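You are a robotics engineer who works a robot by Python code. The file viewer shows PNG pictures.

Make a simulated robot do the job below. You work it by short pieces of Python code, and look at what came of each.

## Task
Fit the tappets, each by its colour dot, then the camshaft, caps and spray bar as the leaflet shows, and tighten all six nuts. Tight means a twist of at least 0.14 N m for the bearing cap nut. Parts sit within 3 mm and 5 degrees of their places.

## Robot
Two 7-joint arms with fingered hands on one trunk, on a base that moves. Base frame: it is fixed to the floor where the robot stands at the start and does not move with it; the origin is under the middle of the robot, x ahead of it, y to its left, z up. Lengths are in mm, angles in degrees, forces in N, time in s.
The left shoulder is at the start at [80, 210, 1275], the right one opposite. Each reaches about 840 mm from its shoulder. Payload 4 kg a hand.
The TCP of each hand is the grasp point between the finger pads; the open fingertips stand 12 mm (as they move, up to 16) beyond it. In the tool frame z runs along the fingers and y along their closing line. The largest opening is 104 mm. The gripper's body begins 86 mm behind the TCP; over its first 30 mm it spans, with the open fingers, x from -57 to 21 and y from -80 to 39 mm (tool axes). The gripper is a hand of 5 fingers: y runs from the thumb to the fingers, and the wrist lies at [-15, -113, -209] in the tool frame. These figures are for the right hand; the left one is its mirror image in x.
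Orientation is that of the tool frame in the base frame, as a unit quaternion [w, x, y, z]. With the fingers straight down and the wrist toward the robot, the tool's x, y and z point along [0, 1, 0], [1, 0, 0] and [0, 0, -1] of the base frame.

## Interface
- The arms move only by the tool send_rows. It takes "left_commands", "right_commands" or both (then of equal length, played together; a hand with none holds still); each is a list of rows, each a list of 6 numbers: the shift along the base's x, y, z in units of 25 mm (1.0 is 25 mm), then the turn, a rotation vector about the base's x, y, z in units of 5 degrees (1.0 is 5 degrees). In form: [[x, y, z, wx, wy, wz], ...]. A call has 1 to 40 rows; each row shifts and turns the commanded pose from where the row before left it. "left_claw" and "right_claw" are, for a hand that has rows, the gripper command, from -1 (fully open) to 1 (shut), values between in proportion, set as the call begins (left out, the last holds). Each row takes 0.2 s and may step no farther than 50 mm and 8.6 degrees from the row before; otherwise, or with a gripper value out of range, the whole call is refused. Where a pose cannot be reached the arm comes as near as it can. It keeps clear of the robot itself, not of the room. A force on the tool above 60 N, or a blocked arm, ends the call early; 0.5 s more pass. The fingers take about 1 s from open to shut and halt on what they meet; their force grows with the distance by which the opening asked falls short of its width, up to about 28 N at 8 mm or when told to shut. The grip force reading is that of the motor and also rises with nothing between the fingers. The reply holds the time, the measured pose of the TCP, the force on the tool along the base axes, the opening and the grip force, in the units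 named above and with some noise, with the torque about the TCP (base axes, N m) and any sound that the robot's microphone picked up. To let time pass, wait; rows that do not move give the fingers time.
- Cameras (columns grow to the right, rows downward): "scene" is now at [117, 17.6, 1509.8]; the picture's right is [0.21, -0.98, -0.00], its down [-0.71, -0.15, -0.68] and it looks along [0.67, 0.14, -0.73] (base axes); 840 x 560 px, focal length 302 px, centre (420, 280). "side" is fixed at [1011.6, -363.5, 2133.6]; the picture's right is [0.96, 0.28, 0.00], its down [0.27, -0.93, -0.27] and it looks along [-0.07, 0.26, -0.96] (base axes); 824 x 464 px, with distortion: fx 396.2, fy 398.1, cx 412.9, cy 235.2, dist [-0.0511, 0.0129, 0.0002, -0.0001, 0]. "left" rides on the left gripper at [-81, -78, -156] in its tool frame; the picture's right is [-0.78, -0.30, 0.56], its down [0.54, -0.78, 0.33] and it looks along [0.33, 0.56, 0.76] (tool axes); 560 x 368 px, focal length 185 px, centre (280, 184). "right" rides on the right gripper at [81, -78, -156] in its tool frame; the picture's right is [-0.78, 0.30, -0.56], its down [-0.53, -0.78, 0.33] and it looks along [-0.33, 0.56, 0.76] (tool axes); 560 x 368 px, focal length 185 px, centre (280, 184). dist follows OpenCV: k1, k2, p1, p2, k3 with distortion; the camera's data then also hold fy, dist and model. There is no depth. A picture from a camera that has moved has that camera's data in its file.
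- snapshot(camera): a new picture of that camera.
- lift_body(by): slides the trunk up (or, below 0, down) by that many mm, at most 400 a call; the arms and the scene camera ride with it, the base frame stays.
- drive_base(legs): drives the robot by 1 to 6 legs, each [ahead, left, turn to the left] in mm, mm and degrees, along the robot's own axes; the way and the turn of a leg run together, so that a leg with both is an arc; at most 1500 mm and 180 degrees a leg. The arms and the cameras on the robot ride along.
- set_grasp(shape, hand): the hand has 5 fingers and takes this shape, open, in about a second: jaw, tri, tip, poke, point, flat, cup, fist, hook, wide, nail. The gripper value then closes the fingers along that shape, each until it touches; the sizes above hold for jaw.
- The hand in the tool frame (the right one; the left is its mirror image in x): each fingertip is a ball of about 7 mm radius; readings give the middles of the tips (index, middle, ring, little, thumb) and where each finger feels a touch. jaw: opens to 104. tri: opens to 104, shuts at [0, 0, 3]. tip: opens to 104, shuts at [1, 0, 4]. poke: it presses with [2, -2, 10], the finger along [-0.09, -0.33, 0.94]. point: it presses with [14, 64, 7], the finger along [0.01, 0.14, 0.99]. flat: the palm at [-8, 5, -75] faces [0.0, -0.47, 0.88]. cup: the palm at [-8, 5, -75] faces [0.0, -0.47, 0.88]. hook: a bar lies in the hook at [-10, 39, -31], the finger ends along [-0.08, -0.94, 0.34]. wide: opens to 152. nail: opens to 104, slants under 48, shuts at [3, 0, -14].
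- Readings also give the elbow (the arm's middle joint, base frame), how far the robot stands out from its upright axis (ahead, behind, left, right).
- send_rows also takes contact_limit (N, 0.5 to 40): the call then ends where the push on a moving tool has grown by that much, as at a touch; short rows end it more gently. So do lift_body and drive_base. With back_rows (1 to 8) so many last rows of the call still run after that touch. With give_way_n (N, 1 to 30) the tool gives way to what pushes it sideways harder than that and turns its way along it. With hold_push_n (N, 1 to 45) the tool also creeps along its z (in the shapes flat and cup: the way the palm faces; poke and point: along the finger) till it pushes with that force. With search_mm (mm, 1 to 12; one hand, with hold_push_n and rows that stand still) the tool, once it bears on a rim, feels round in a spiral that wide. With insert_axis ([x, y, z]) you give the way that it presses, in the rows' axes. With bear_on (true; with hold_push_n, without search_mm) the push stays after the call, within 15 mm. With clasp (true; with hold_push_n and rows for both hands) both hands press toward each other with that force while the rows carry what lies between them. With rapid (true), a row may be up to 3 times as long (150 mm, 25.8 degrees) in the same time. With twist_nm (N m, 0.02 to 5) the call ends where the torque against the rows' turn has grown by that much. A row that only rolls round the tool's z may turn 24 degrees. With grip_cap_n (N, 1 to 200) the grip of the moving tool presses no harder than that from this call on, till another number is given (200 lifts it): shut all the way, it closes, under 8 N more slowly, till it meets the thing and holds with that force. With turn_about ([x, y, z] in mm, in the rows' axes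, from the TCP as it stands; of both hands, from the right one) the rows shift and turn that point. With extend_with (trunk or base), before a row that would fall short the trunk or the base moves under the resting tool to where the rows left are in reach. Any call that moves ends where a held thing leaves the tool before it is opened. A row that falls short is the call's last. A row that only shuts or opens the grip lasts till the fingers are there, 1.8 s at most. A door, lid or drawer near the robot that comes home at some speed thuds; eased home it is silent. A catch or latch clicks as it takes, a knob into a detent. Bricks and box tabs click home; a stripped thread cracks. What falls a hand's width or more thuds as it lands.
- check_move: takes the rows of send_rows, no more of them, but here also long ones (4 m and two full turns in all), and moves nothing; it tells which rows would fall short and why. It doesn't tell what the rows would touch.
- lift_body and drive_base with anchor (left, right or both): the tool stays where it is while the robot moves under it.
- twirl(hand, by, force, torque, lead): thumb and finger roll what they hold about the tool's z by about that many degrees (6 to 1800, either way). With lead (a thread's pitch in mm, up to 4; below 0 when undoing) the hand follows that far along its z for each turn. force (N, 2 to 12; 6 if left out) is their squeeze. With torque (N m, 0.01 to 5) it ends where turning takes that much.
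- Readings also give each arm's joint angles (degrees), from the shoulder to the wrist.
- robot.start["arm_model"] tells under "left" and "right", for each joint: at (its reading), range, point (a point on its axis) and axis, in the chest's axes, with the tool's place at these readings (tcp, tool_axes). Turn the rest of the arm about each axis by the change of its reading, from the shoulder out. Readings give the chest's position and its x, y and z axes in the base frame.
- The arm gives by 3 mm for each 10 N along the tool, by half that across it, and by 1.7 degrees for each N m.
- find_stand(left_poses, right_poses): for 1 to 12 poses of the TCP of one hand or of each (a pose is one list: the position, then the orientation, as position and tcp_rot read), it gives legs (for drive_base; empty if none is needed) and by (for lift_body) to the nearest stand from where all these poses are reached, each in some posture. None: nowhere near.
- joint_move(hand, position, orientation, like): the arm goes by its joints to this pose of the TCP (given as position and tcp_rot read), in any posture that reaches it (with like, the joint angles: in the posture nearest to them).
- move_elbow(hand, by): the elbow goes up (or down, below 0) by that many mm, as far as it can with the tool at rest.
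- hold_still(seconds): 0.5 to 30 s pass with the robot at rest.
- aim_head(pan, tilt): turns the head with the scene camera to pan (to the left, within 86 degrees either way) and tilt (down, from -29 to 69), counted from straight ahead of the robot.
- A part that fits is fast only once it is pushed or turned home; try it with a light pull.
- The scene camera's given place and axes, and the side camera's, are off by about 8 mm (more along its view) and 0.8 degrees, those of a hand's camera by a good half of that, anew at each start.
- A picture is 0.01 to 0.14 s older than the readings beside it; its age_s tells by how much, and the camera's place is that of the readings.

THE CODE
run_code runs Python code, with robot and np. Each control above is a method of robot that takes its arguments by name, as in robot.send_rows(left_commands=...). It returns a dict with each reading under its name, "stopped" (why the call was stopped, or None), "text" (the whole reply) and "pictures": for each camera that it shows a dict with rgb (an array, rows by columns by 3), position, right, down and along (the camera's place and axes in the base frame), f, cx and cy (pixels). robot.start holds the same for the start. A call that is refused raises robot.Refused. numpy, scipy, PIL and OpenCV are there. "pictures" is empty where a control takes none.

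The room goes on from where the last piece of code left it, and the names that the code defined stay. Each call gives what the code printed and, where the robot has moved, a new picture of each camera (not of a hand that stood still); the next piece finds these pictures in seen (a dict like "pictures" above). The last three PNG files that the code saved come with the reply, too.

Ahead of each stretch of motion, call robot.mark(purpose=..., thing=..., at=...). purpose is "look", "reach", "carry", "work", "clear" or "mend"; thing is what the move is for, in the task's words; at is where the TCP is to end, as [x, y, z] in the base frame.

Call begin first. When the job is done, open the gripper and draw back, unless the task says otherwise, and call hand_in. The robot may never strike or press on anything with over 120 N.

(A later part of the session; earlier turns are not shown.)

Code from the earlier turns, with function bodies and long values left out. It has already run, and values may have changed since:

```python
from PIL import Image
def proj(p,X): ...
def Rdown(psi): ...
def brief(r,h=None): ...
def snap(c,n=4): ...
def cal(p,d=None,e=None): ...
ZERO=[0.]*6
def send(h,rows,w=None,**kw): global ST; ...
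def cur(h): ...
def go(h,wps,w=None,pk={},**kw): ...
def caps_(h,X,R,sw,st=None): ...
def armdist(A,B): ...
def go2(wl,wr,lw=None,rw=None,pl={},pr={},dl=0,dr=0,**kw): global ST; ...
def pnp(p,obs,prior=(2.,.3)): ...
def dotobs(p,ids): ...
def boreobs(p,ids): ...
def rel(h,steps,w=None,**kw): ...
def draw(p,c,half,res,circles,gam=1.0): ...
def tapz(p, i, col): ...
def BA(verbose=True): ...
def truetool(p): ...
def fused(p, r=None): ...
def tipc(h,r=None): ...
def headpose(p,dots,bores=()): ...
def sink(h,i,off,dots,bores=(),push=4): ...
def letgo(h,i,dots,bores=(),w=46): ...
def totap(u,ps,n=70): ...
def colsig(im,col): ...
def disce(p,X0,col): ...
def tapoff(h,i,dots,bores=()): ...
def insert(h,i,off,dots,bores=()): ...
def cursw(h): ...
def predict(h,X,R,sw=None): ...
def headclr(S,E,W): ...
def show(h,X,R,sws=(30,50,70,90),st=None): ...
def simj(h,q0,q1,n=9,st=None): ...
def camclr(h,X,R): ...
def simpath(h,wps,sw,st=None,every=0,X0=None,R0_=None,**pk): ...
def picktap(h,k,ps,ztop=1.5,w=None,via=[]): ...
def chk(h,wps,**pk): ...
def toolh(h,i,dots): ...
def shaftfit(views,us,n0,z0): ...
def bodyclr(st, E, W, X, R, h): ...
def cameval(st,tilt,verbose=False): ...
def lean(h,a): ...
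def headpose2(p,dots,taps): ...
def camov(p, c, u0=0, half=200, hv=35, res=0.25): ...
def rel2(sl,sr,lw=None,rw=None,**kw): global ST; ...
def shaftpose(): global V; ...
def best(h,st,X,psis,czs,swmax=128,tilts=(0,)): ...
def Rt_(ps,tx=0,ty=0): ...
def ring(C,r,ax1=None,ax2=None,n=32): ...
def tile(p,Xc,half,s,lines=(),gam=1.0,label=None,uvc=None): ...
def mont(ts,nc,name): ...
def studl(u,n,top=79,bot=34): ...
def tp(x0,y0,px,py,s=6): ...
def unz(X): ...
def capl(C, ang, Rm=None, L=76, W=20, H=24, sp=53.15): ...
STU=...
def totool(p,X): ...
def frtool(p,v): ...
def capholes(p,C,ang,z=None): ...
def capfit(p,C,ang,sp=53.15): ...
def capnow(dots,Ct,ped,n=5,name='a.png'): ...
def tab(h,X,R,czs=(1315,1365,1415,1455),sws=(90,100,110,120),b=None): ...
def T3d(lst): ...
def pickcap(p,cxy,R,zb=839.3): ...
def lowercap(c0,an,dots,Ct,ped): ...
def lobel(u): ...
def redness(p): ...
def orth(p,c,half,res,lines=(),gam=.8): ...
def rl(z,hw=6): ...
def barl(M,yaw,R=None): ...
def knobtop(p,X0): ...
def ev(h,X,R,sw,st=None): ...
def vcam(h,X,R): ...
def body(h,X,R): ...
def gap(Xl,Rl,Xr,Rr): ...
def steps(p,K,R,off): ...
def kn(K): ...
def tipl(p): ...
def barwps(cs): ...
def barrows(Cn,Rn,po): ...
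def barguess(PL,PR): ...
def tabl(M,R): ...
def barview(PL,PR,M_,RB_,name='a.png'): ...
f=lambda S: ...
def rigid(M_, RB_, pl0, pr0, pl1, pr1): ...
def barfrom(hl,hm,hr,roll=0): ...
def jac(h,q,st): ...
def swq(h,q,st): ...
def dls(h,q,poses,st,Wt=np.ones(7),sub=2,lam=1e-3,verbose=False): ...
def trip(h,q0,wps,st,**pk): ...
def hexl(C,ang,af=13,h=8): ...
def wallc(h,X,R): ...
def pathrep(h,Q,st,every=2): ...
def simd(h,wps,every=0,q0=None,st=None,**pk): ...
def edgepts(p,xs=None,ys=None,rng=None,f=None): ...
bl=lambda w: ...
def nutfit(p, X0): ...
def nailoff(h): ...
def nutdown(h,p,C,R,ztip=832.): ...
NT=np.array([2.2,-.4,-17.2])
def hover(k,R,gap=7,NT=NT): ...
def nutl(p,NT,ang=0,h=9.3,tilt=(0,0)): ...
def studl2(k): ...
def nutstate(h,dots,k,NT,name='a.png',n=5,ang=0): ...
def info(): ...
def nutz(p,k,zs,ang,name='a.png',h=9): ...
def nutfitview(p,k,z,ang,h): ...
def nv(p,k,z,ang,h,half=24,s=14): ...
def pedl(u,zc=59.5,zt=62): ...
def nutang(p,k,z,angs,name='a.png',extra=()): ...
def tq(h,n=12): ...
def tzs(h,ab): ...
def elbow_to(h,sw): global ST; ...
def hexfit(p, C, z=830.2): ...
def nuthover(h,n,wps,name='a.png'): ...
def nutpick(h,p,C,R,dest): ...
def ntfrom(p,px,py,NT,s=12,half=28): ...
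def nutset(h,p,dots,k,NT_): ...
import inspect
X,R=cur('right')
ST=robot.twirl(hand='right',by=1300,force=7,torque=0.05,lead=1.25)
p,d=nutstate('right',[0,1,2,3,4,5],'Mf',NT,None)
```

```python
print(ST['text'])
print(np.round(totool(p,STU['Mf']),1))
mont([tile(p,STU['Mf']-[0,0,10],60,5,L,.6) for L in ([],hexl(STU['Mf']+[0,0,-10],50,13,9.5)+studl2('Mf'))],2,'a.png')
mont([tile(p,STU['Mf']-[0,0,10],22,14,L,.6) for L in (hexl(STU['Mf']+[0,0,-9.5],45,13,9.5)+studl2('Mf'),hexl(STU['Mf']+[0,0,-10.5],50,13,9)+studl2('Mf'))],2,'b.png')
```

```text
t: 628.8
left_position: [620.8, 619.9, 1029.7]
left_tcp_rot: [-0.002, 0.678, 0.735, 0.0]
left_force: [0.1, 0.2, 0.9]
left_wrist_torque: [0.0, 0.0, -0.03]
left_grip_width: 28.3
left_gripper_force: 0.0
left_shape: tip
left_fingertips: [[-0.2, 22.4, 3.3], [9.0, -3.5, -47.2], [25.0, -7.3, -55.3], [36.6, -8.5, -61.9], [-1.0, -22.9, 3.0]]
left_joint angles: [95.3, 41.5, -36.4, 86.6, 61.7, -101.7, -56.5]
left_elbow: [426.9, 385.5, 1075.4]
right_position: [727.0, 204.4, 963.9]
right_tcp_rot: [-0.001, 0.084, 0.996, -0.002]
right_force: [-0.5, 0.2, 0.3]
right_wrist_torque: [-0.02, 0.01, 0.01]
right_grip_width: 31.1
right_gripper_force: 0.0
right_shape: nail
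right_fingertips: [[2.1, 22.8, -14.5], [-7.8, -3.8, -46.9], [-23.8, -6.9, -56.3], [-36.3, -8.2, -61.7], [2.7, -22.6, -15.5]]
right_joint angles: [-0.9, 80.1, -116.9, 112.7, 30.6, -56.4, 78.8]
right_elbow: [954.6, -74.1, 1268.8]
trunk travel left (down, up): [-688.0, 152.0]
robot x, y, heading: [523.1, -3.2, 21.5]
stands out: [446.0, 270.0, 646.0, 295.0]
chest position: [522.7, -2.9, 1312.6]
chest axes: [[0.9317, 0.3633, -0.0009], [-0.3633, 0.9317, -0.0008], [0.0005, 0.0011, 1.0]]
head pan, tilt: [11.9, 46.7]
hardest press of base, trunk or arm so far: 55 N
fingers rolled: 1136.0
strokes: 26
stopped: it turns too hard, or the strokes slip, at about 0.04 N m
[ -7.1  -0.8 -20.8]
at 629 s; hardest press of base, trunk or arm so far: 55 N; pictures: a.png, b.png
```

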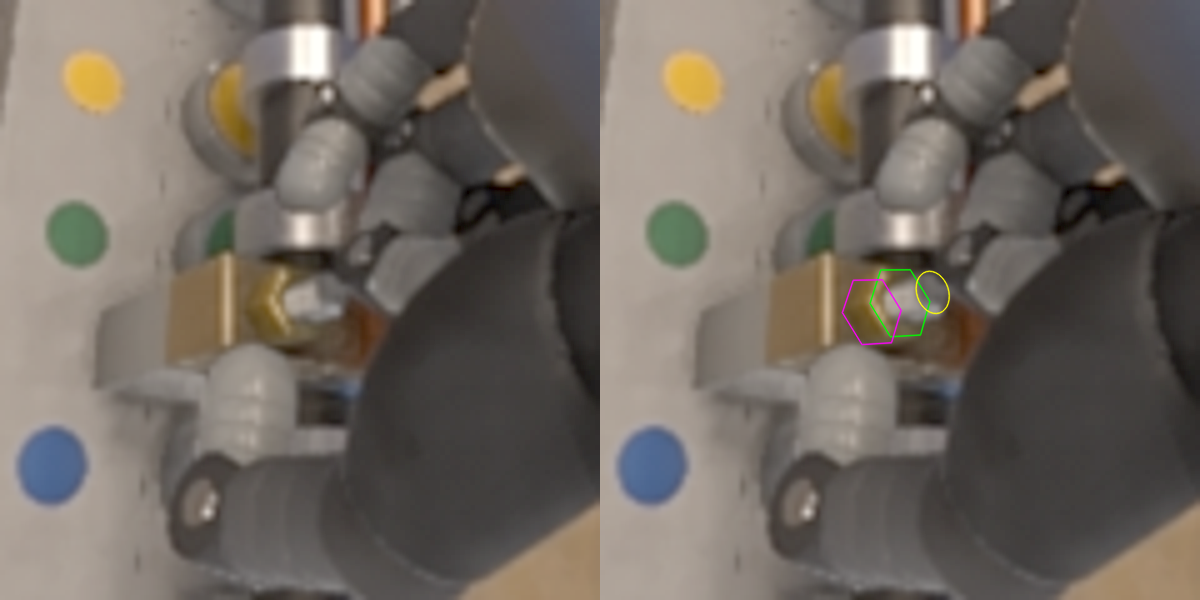

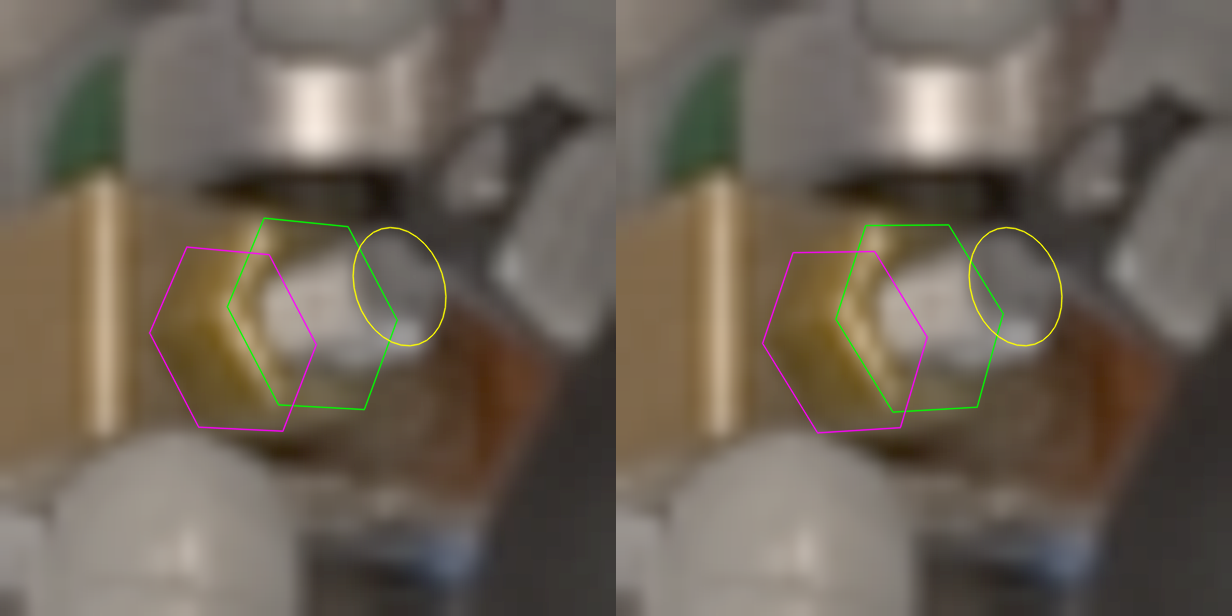

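```python
for k in ('Mf','Mr'):
  for ps in (120,107,90,75,60,45,30):
    X=STU[k]+[0,0,-10]
    print(k,ps,[ev('right',X,Rdown(ps),sw) for sw in (100,)])
print(cursw('right'))
ts=nutang(p,'Mf',-10,[42,47,52,57,62])
```

```text
Mf 120 [(108, 132, 33, 160, 160, [8, 84, -114, 104, 75, -32, 3])]
Mf 107 [(99, 122, 32, 160, 166, [7, 84, -115, 109, 54, -35, 34])]
Mf 90 [(95, 121, 30, 158, 166, [4, 84, -117, 113, 37, -47, 66])]
Mf 75 [(99, 132, 30, 162, 166, [-2, 84, -117, 114, 32, -60, 86])]
Mf 60 [(109, 150, 30, 167, 166, [-9, 84, -117, 113, 33, -72, 102])]
Mf 45 [(123, 168, 31, 167, 166, [-16, 84, -116, 110, 39, -83, 116])]
Mf 30 [(139, 182, 24, 167, 166, [-22, 84, -114, 106, 46, -91, 129])]
Mr 120 [(124, 124, 35, 167, 154, [12, 84, -112, 97, 91, -33, -17])]
Mr 107 [(111, 131, 34, 161, 153, [12, 84, -113, 102, 69, -33, 14])]
Mr 90 [(100, 120, 32, 157, 146, [10, 84, -115, 107, 46, -40, 51])]
Mr 75 [(98, 122, 32, 160, 141, [6, 84, -115, 110, 36, -52, 75])]
Mr 60 [(104, 135, 31, 159, 139, [0, 84, -116, 110, 34, -65, 92])]
Mr 45 [(115, 154, 32, 154, 139, [-7, 84, -115, 108, 37, -76, 107])]
Mr 30 [(128, 173, 29, 149, 142, [-13, 84, -114, 104, 44, -86, 120])]
96.84434398534347
at 629 s; hardest press of base, trunk or arm so far: 55 N; pictures: a.png
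```

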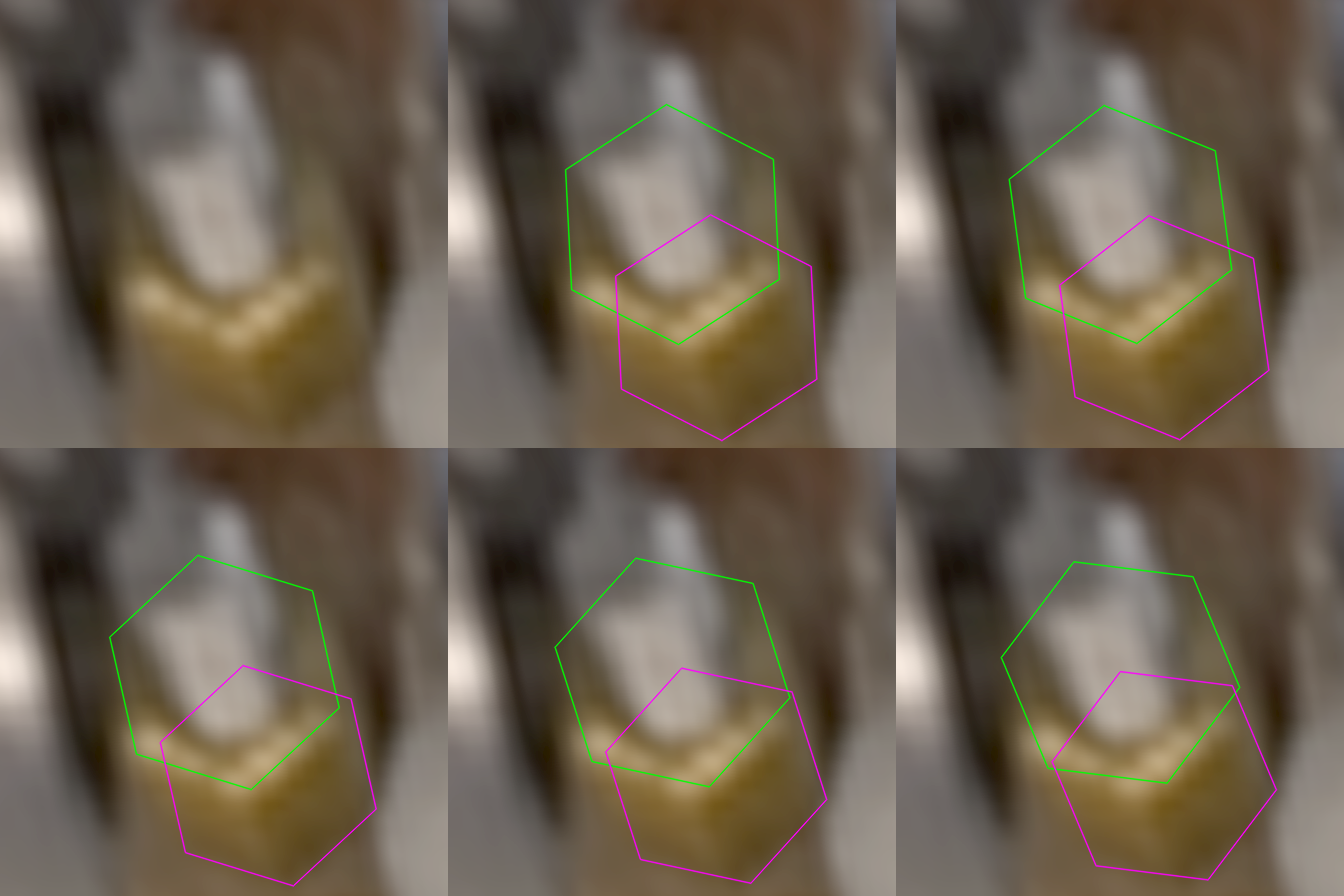

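```python
X,R=cur('right'); off=X-truetool(p)[0]; print(off)
TT=np.array([0.8,0,3.7])
R1=Rdown(103); X1=STU['Mf']+[0,0,-12.5]-R1@TT+off; print(X1)
m,Q=simd('right',[(X1+[0,0,12],R1)],1)
m,Q2=simd('right',[(X1,R1),(X1,Rdown(55))],2,q0=Q[-1])
```

```text
[0.00180675 0.09323652 0.93391435]
[734.63412875 202.65125131 975.8847481 ]
0 [725 205 965] tilt 0 sw 98 [   0   81 -117  113   31  -55   77] [ 90 126  30  55 153 163 406  11]
1 [727 204 970] tilt 0 sw 100 [   1   84 -118  113   34  -50   73] [ 95 124  29  50 156 165 405   7]
2 [730 204 977] tilt 0 sw 105 [   2   88 -119  113   39  -42   66] [105 124  28  42 162 170 401   9]
3 [733 203 983] tilt 0 sw 109 [   2   92 -120  112   44  -36   60] [113 125  27  36 167 174 391   3]
4 [734 203 987] tilt 0 sw 113 [   2   94 -121  111   47  -31   56] [118 127  26  31 171 176 384   2]
5 [735 203 988] tilt 0 sw 114 [   2   95 -122  111   49  -30   54] [120 128  25  30 173 177 381   3]
rows 6 min arm,hand,margin,|q6|,head,cam,wall,stud [ 90 124  25  30 153 163 381   2]
0 [735 203 979] tilt 0 sw 112 [   2   93 -121  111   45  -31   56] [112 123  26  31 164 170 384   5]
2 [735 203 976] tilt 0 sw 102 [   3   86 -118  113   37  -46   69] [ 99 122  29  46 160 167 397   6]
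4 [735 203 976] tilt 0 sw 95 [   0   80 -114  114   31  -63   83] [ 93 134  33  63 162 167 394   6]
6 [735 203 976] tilt 0 sw 90 [  -5   76 -111  114   30  -77   94] [ 90 150  33  77 163 167 390   6]
8 [735 203 976] tilt 0 sw 88 [  -7   75 -110  113   30  -81   98] [ 89 157  34  81 163 167 389   6]
rows 9 min arm,hand,margin,|q6|,head,cam,wall,stud [ 89 121  26  31 160 167 384   5]
at 629 s; hardest press of base, trunk or arm so far: 55 N; pictures: none, as the robot has not moved
```

```python
robot.mark(purpose='reach',thing='bearing cap nut',at=[float(x) for x in X1])
go('right',[(X1+[0,0,10],R1)])
ST=robot.set_grasp(shape='tip',hand='right'); brief(ST,'right')
rel('right',[[0,0,0],[0,0,0],[0,0,-2],[0,0,-2],[0,0,-1]],w=24); brief(ST,'right'); print(ST['right_fingertips'],cursw('right'))
p=snap('right',5); e=headpose(p,[0,1,2,3,4,5]); print(e[1],np.round(totool(p,STU['Mf']+[0,0,-10]),2))
mont([tile(p,STU['Mf']-[0,0,10],36,9,L,.6) for L in ([],hexl(STU['Mf']+[0,0,-10],42,13,9.5)+studl2('Mf'))],2,'a.png')
```

```text
right [735.4, 205.0, 984.1] psi 103.0 z [0.004, 0.004, -1.0] F [-0.2, -0.5, 0.9] w 31.1 gf 0.0 q [2, 95, -122, 111, 47, -30, 55] elbow [959, -84, 1348]
t 630.3 stopped None base [523.1, -3.2, 21.5] cz 1312.4
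right [735.5, 205.0, 984.0] psi 102.9 z [0.004, 0.004, -1.0] F [-0.2, -0.1, 0.3] w 97.6 gf 0.0 q [2, 95, -122, 111, 47, -30, 55] elbow [959, -84, 1348]
t 631.2 stopped None base [523.1, -3.2, 21.5] cz 1312.4
right [735.3, 204.3, 981.0] psi 102.9 z [0.006, 0.005, -1.0] F [-0.5, 0.4, 0.3] w 21.9 gf 0.1 q [1, 94, -122, 110, 46, -30, 55] elbow [956, -87, 1340]
t 633.8 stopped None base [523.1, -3.2, 21.5] cz 1312.4
[[1.0, 17.9, 4.2], [-8.2, -3.8, -46.5], [-25.4, -6.3, -54.8], [-36.0, -7.6, -60.1], [0.3, -20.2, 2.9]] 112.62854719360156
0.03 [ 1.35 -1.27  6.18]
at 634 s; hardest press of base, trunk or arm so far: 55 N; pictures: scene, right, side, a.png
```

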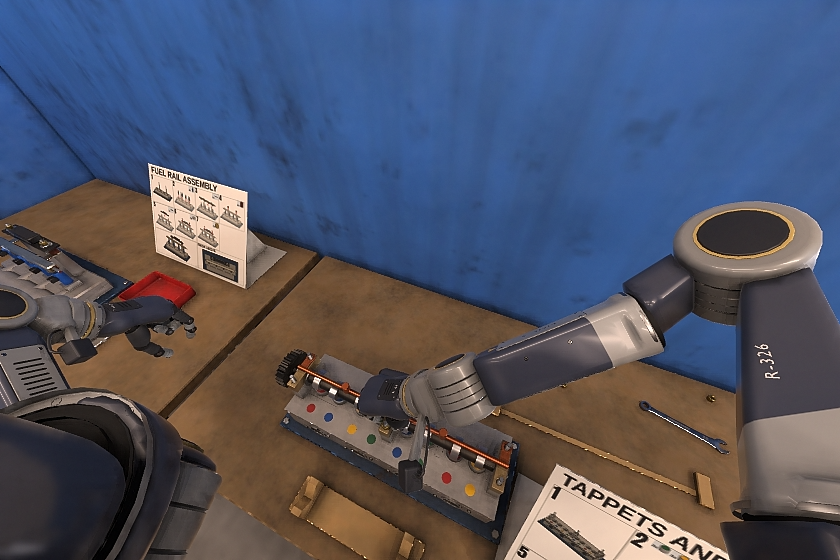

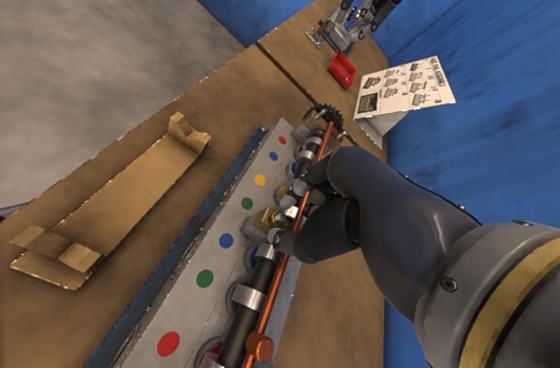

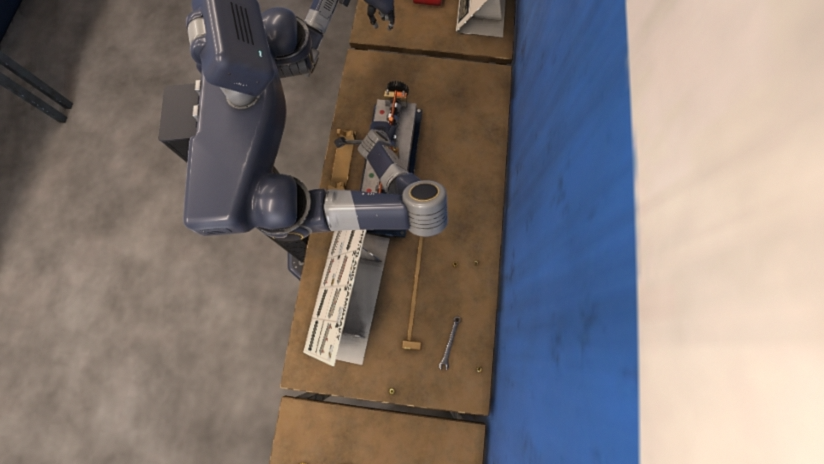

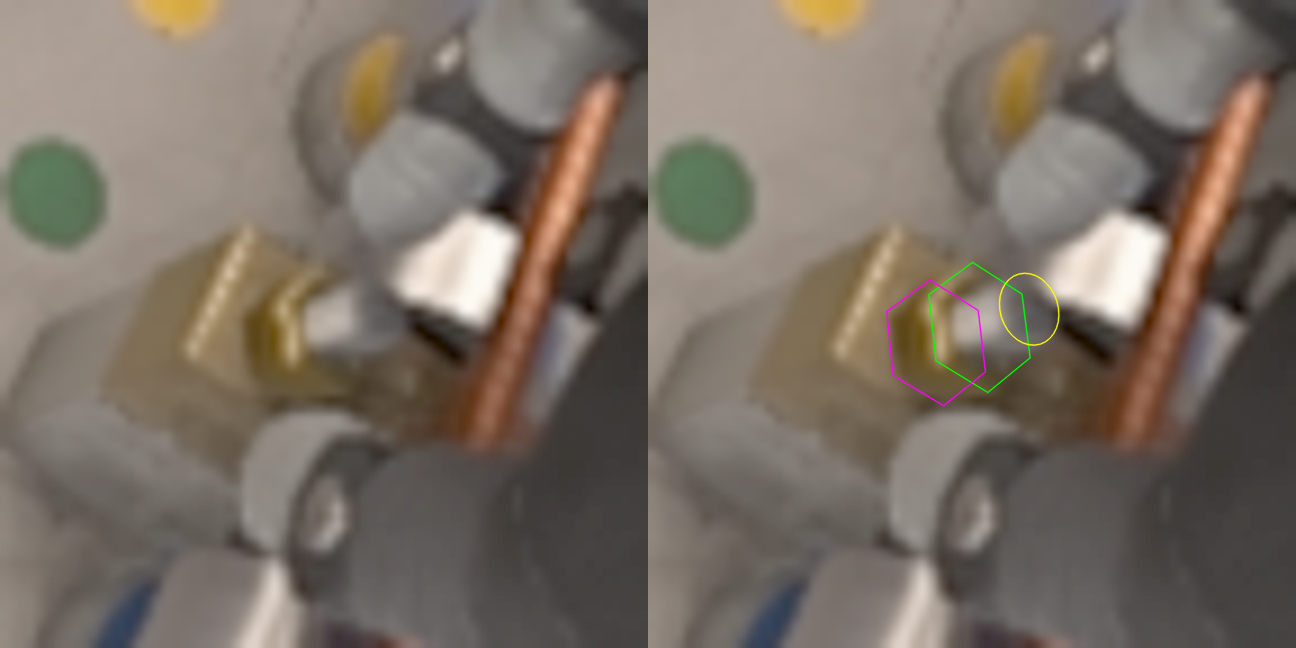

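```python
X,R=cur('right'); d=R@np.array([0.7,-0.5,5.0])
robot.mark(purpose='work',thing='bearing cap nut',at=[float(x) for x in X+d])
rel('right',[d*.6,d*.4]); brief(ST,'right')
send('right',[ZERO]*4,w=0,grip_cap_n=200); brief(ST,'right'); print(ST['right_fingertips'],ST.get('right_touch'),ST['right_wrist_torque'])
p=snap('right',5); e=headpose(p,[0,1,2,3,4,5]); print(e[1],np.round(totool(p,STU['Mf']+[0,0,-10]),2))
mont([tile(p,STU['Mf']-[0,0,10],28,12,L,.6) for L in ([],hexl(STU['Mf']+[0,0,-10],42,13,9.5)+studl2('Mf'))],2,'a.png')
```

```text
right [735.5, 203.3, 975.1] psi 102.9 z [0.004, 0.002, -1.0] F [0.3, -0.1, -0.4] w 21.9 gf 0.2 q [1, 93, -123, 110, 44, -30, 56] elbow [962, -85, 1339]
t 634.8 stopped None base [523.1, -3.2, 21.5] cz 1315.7
right [734.8, 203.5, 974.8] psi 102.7 z [0.006, 0.005, -1.0] F [0.9, 0.8, -0.3] w 8.5 gf 28.3 q [1, 93, -123, 110, 44, -30, 56] elbow [960, -85, 1339]
t 636.5 stopped None base [523.1, -3.2, 21.5] cz 1315.5
[[1.3, 10.8, 3.5], [-8.1, -3.1, -55.2], [-25.5, -7.4, -62.1], [-36.4, -7.3, -67.9], [-0.6, -9.6, 2.3]] [[1.9, 7.4, 4.2], None, None, None, [0.5, -4.7, 2.4]] [0.07, 0.03, 0.01]
0.02 [1.27 0.56 0.41]
at 637 s; hardest press of base, trunk or arm so far: 55 N; pictures: scene, right, side, a.png
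```

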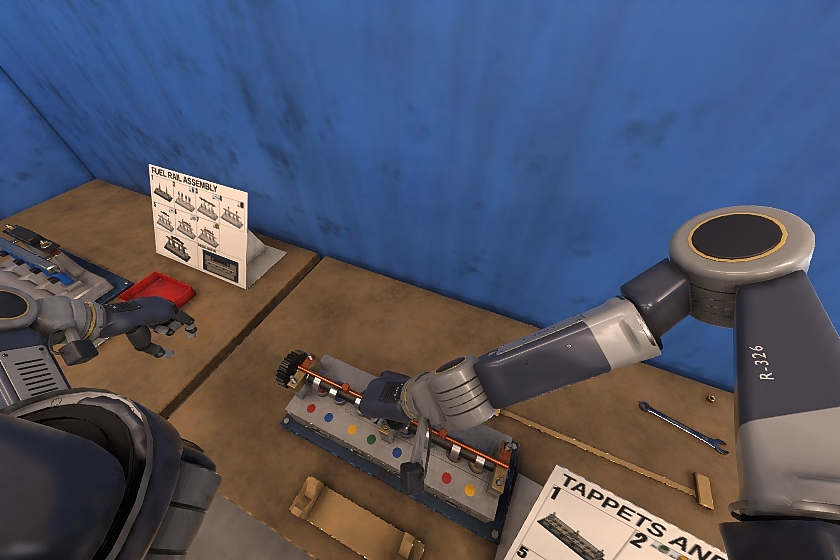

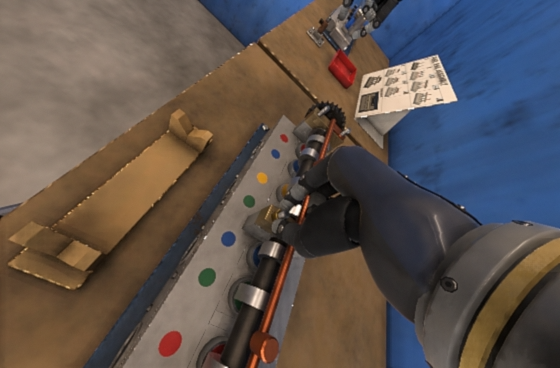

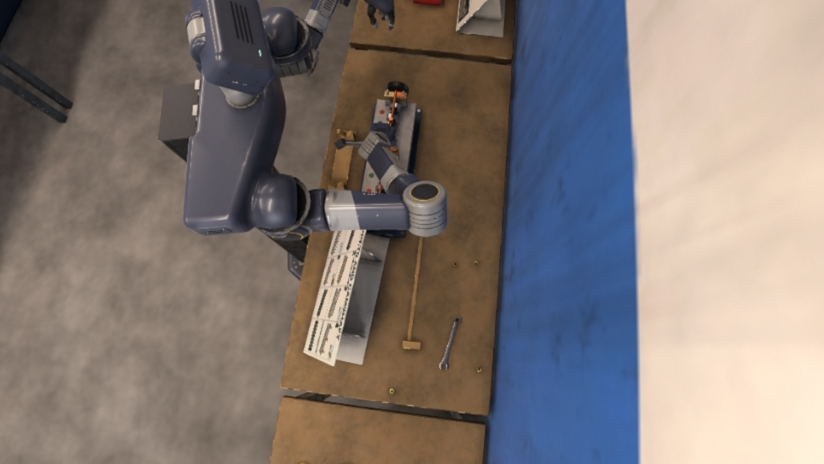

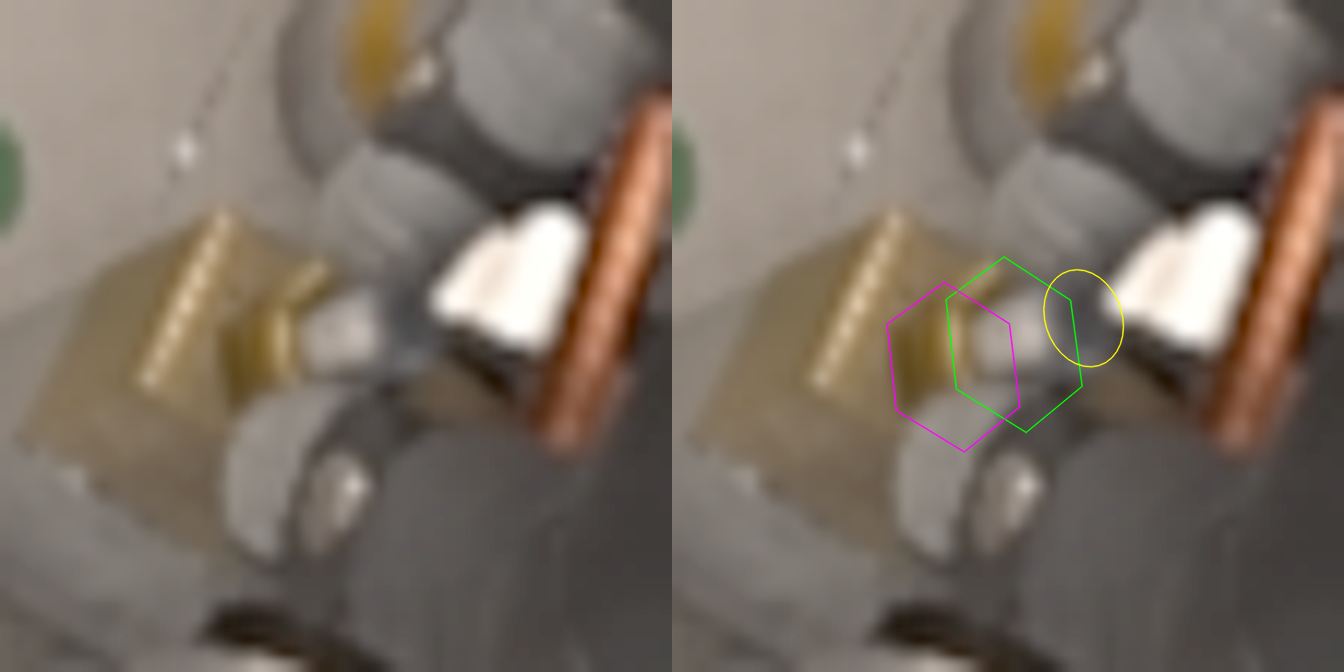

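```python
def trq(h,ab,n=12):
    T=[];F=[]
    for i in range(n):
        r=robot.snapshot(camera=h); T.append(r[h+'_wrist_torque']); F.append(r[h+'_force'])
    T=np.mean(T,0);F=np.mean(F,0); return round(T[2]-np.cross(np.array(ab)/1000,F)[2],3),np.round(F,1)
def turnz(h,deg,axis_t,step=3.,**kw):
    X,R=cur(h); ab=R@np.array([axis_t[0],axis_t[1],0.]); n=int(np.ceil(abs(deg)/step))
    send(h,[[0,0,0,0,0,deg/n/5]]*n,turn_about=[float(x) for x in ab],**kw); X,R=cur(h); ab=R@np.array([axis_t[0],axis_t[1],0.])
    print('psi %.1f'%np.degrees(np.arctan2(R[1,1],R[0,1])),ST[h+'_position'],'Tz',trq(h,ab),'w',ST[h+'_grip_width'],ST[h+'_gripper_force'],[ST[h+'_fingertips'][i] for i in (0,4)],[ST[h+'_touch'][i] for i in (0,4)] if ST.get(h+'_touch') else None,ST['stopped'])
    return trq(h,ab)[0]
print(trq('right',[0,0,0]))
for dg in (-18,-12,-9):
    t=turnz('right',dg,[1.1,.8],twist_nm=0.25)
    if abs(t)>0.19: break
p=snap('right',5); e=headpose(p,[0,1,2,3,4,5]); print(e[1],np.round(totool(p,STU['Mf']+[0,0,-10]),2))
ts=nutang(p,'Mf',-10,[42,32,22,12,2])
```

```text
Traceback (most recent call last):
  File "code175", line 12, in <module>
    print(trq('right',[0,0,0]))
          ~~~^^^^^^^^^^^^^^^^^
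  File "code175", line 5, in trq
    r=robot.snapshot(camera=h); T.append(r[h+'_wrist_torque']); F.append(r[h+'_force'])
                                         ~^^^^^^^^^^^^^^^^^^^
KeyError: 'right_wrist_torque'
at 637 s; hardest press of base, trunk or arm so far: 55 N; pictures: none, as the robot has not moved
```

```python
def turnz(h,deg,axis_t,step=3.,still=2,**kw):
    X,R=cur(h); ab=R@np.array([axis_t[0],axis_t[1],0.]); n=int(np.ceil(abs(deg)/step))
    send(h,[[0,0,0,0,0,deg/n/5]]*n+[ZERO]*still,turn_about=[float(x) for x in ab],**kw); X,R=cur(h); ab=R@np.array([axis_t[0],axis_t[1],0.])
    t=tzs(h,ab)
    print('psi %.1f'%np.degrees(np.arctan2(R[1,1],R[0,1])),ST[h+'_position'],'Tz',t,ST[h+'_wrist_torque'],ST[h+'_force'],'w',ST[h+'_grip_width'],ST[h+'_gripper_force'],[ST[h+'_fingertips'][i] for i in (0,4)],[ST[h+'_touch'][i] for i in (0,4)] if ST.get(h+'_touch') else None,ST['stopped'],[l for l in info() if not l.startswith('robot')])
    return t
for dg in (-18,-12,-9):
    t=turnz('right',dg,[1.1,.8],twist_nm=0.25)
    if abs(t)>0.19: break
p=snap('right',5); e=headpose(p,[0,1,2,3,4,5]); print(e[1],np.round(totool(p,STU['Mf']+[0,0,-10]),2))
ts=nutang(p,'Mf',-10,[42,32,22,12,2])
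```

```text
psi 84.8 [736.3, 206.7, 982.5] Tz -0.061 [0.13, 0.0, -0.07] [4.7, 4.5, 14.8] w 5.4 27.9 [[1.6, 3.7, 2.3], [-4.0, -5.3, -0.1]] [[1.8, 4.8, 9.7], [-0.6, -7.1, 7.6]] None ["right joints allow a turn about the tool's z of: [120.0, -40.0]"]
psi 73.0 [735.8, 206.8, 982.5] Tz -0.032 [0.13, 0.02, -0.04] [3.6, 4.6, 10.6] w 4.9 28.3 [[1.6, 3.7, 2.3], [-5.8, -4.4, 0.5]] [[3.2, 3.8, 9.1], [-3.3, -6.4, 7.2]] None ["right joints allow a turn about the tool's z of: [110.0, -50.0]"]
psi 63.9 [736.2, 207.0, 982.4] Tz -0.013 [0.11, 0.03, -0.02] [2.5, 6.9, 8.7] w 4.7 28.0 [[2.9, 2.9, 1.7], [-6.7, -3.6, -0.6]] [[2.8, 2.8, 7.8], [-4.8, -6.3, 9.2]] None ["right joints allow a turn about the tool's z of: [100.0, -60.0]"]
0.04 [ 0.81 -4.33  6.89]
at 641 s; hardest press of base, trunk or arm so far: 55 N; pictures: scene, right, side, a.png
```

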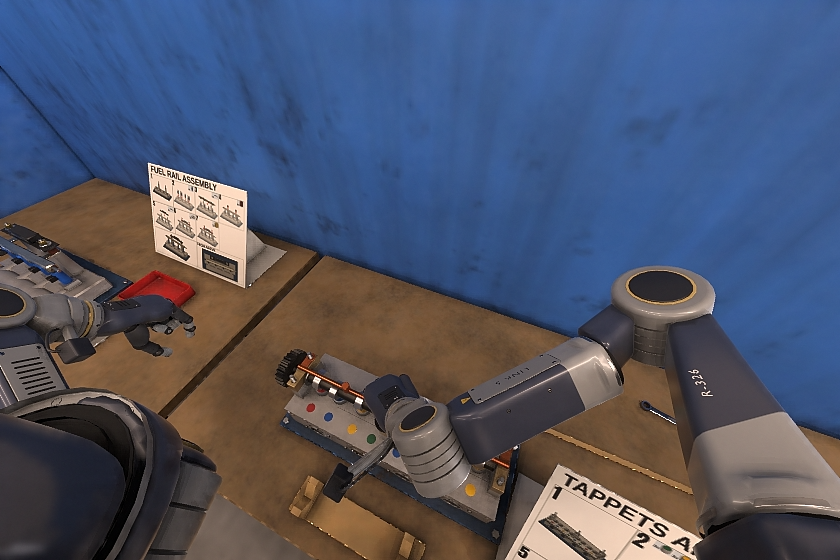

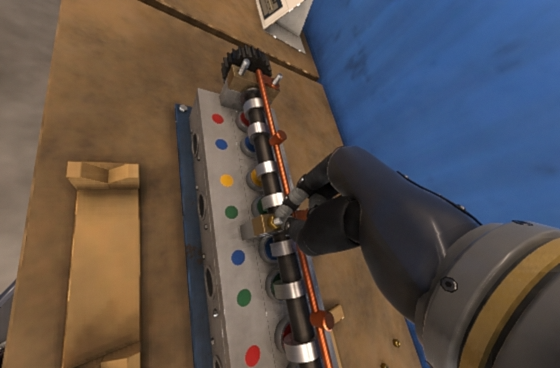

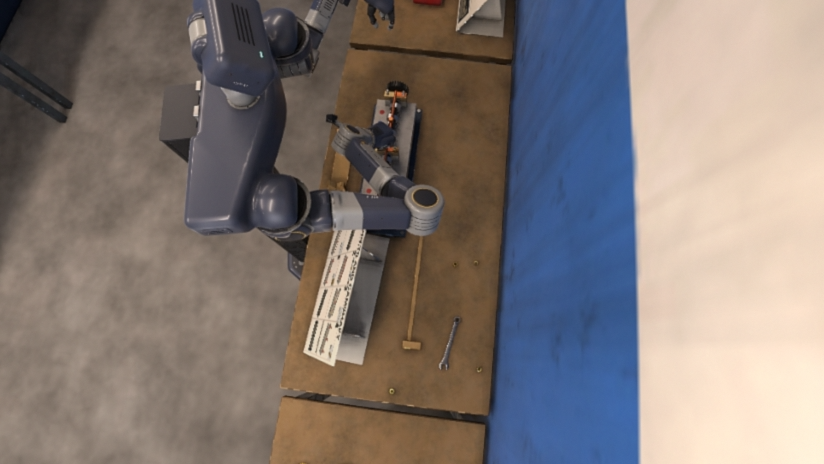

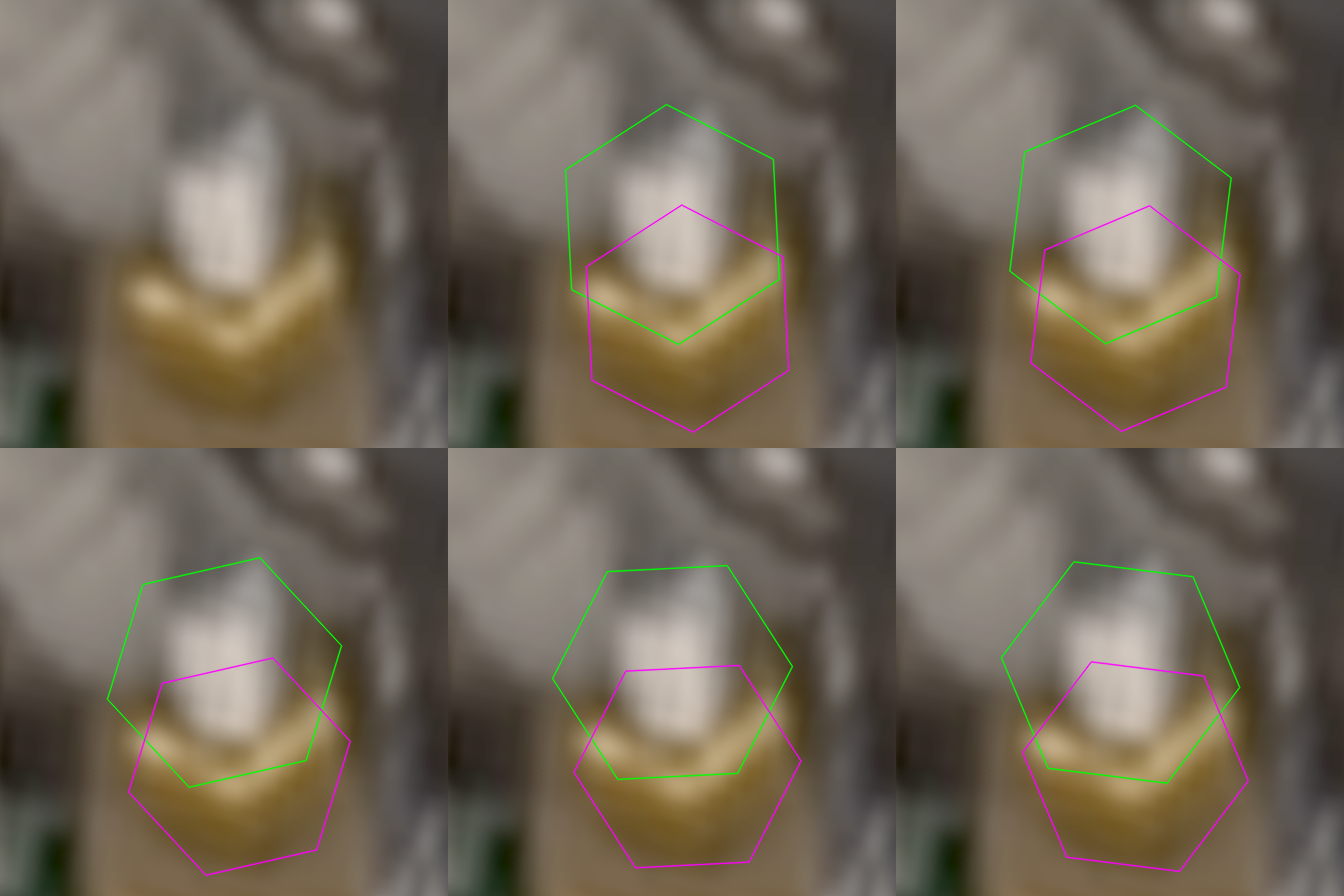

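```python
Wc=np.array([1123,-320,824.])
c=[]
for k,v in list(globals().items()):
    if isinstance(v,dict) and 'rgb' in v and 'cam' in v:
        try:
            uv=proj(cal(v),Wc)[0]; dd=np.linalg.norm(v['position']-Wc); al=(Wc-v['position'])@np.array(v['along'])
            H_,W_=v['rgb'].shape[:2]
            if al>0 and 0<uv[0]<W_ and 0<uv[1]<H_: c.append((round(dd/v['f'],2),k,v['cam'],np.round(uv)))
        except Exception as e: pass
c.sort(key=lambda x:x[0]); print(c[:12])
```

```text
[(np.float64(0.96), 'S3', 'right', array([128., 306.])), (np.float64(1.02), 'S4', 'right', array([218., 326.])), (np.float64(1.02), 'S4e', 'right', array([218., 324.])), (np.float64(1.03), 'G4', 'right', array([214., 327.])), (np.float64(1.03), 'pp', 'right', array([214., 326.])), (np.float64(1.2), 'G2', 'right', array([288., 352.])), (np.float64(1.34), 'G', 'right', array([335., 264.])), (np.float64(1.35), 'K2', 'right', array([268., 345.])), (np.float64(1.44), 'KN', 'right', array([319., 265.])), (np.float64(1.61), 'GR0', 'right', array([386., 240.])), (np.float64(1.61), 'GR1', 'right', array([385., 239.])), (np.float64(1.65), 'G3', 'right', array([395., 323.]))]
at 641 s; hardest press of base, trunk or arm so far: 55 N; pictures: none, as the robot has not moved
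```

```python
ts=[]
for k in ('S3','S4','G4','G','KN'):
    v=globals()[k]; im=orth(v,np.array([1123,-320,825.]),110,0.2,[],.6); ts.append(im[400:700].copy() if 0 else im)
    print(k,np.round(v['position']))
Image.fromarray(np.vstack([t[330:700] for t in ts])).save('a.png'); print(ts[0].shape)
```

```text
S3 [1148. -332. 1000.]
S4 [1179. -277. 1000.]
G4 [1180. -280. 1001.]
G [1207. -156.  990.]
KN [1209. -155. 1014.]
(1101, 1101, 3)
at 641 s; hardest press of base, trunk or arm so far: 55 N; pictures: a.png
```

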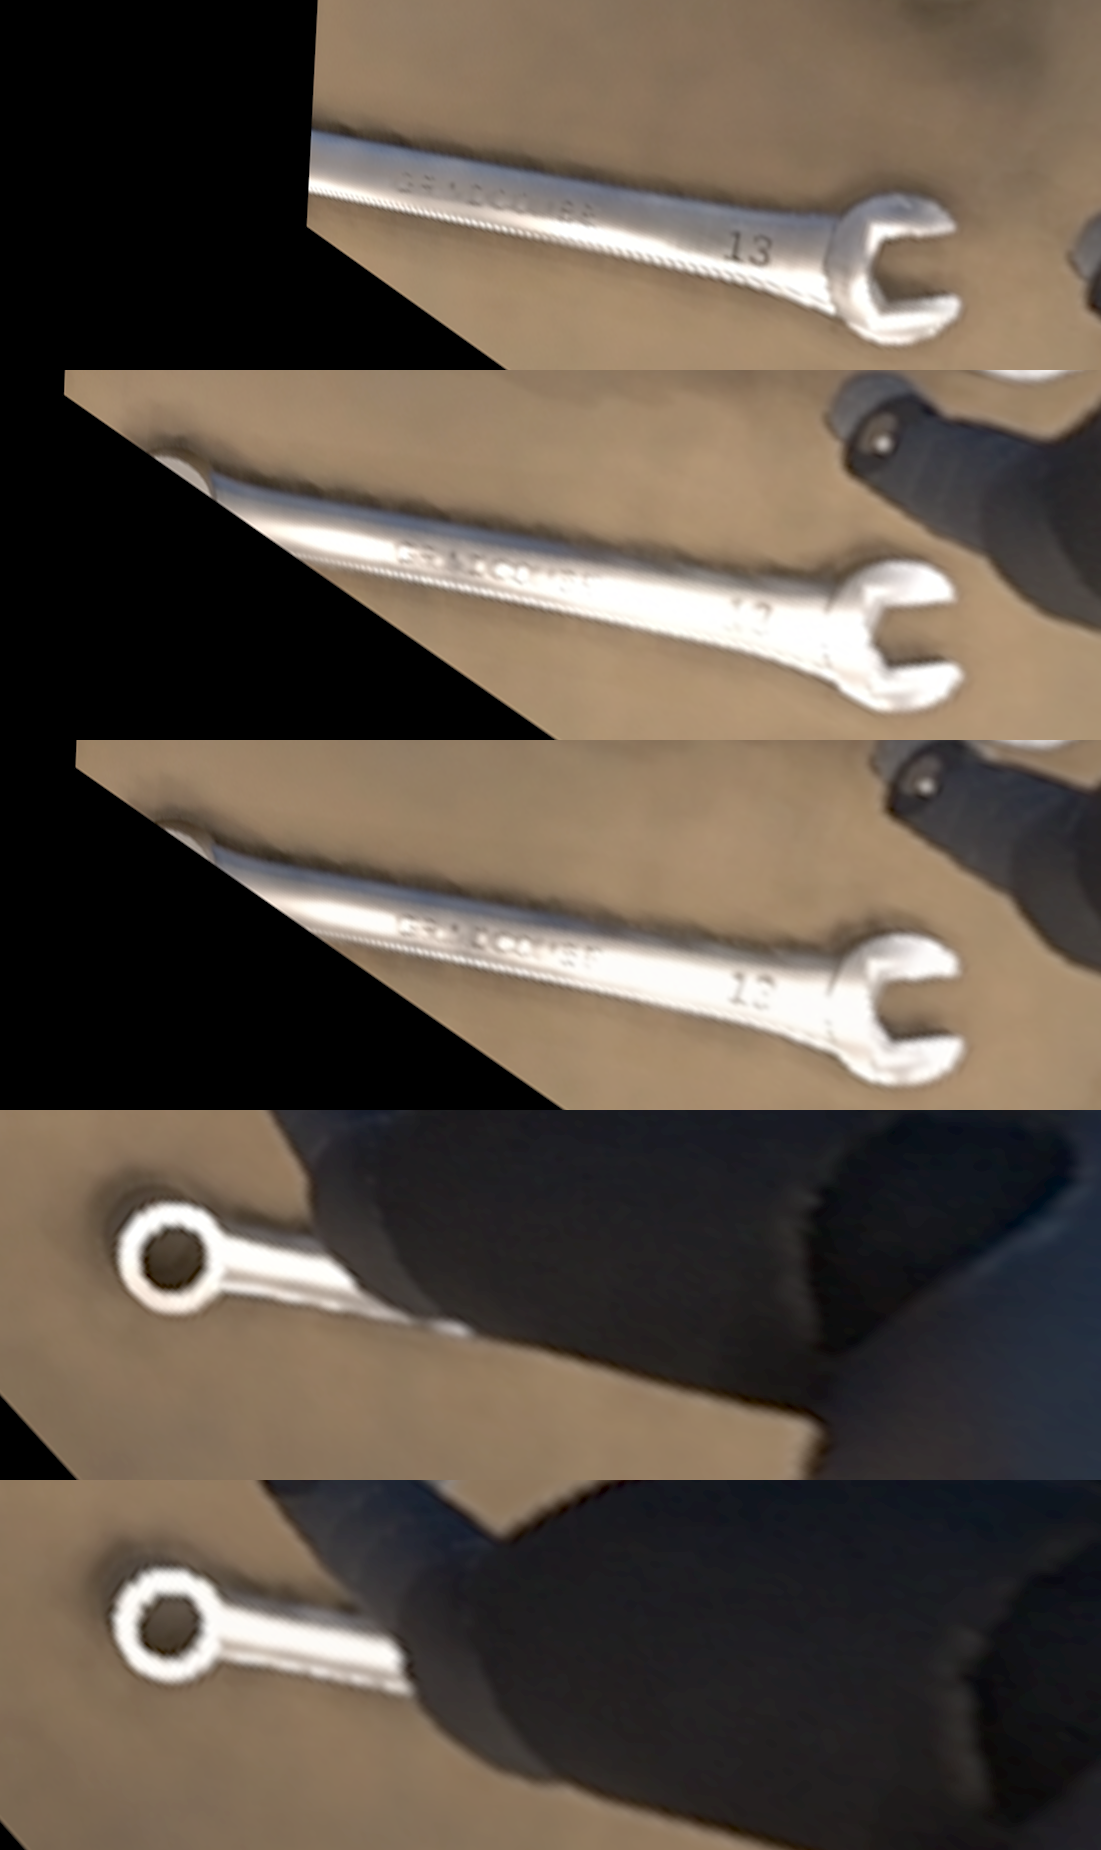

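```python
robot.mark(purpose='mend',thing='bearing cap nut',at=[float(x) for x in STU['Mf']+[0,0,-9]])
X,R=cur('right'); e=totool(p,STU['Mf']+[0,0,-10]); print(e)
d=R@np.array([e[0]-0.7,e[1]+0.3,0])*.5
rel('right',[[0,0,1],[d[0]*.5,d[1]*.5,0,0,0,-6],[d[0]*.5,d[1]*.5,0,0,0,-6],[0,0,0,0,0,-4]],w=20); brief(ST,'right'); print([ST['right_fingertips'][i] for i in (0,4)],ST.get('right_touch'),round(cursw('right')))
p=snap('right',5); e=headpose(p,[0,1,2,3,4,5]); print(e[1],np.round(totool(p,STU['Mf']+[0,0,-10]),2))
mont([tile(p,STU['Mf']-[0,0,10],28,12,L,.6) for L in ([],hexl(STU['Mf']+[0,0,-10],42,13,9.5)+studl2('Mf'))],2,'a.png')
```

```text
[ 0.80693184 -4.33261706  6.88945353]
right [733.7, 199.4, 975.9] psi 48.3 z [-0.0, 0.004, -1.0] F [0.7, -1.1, 2.9] w 19.4 gf 0.0 q [-10, 73, -108, 112, 30, -88, 103] elbow [928, -42, 1222]
t 642.1 stopped None base [523.1, -3.3, 21.5] cz 1310.2
[[1.0, 19.0, 4.1], [0.1, -19.3, 3.6]] [[1.7, 21.0, 13.2], None, None, None, None] 85
0.03 [1.62 1.85 2.4 ]
at 642 s; hardest press of base, trunk or arm so far: 55 N; pictures: scene, right, side, a.png
```

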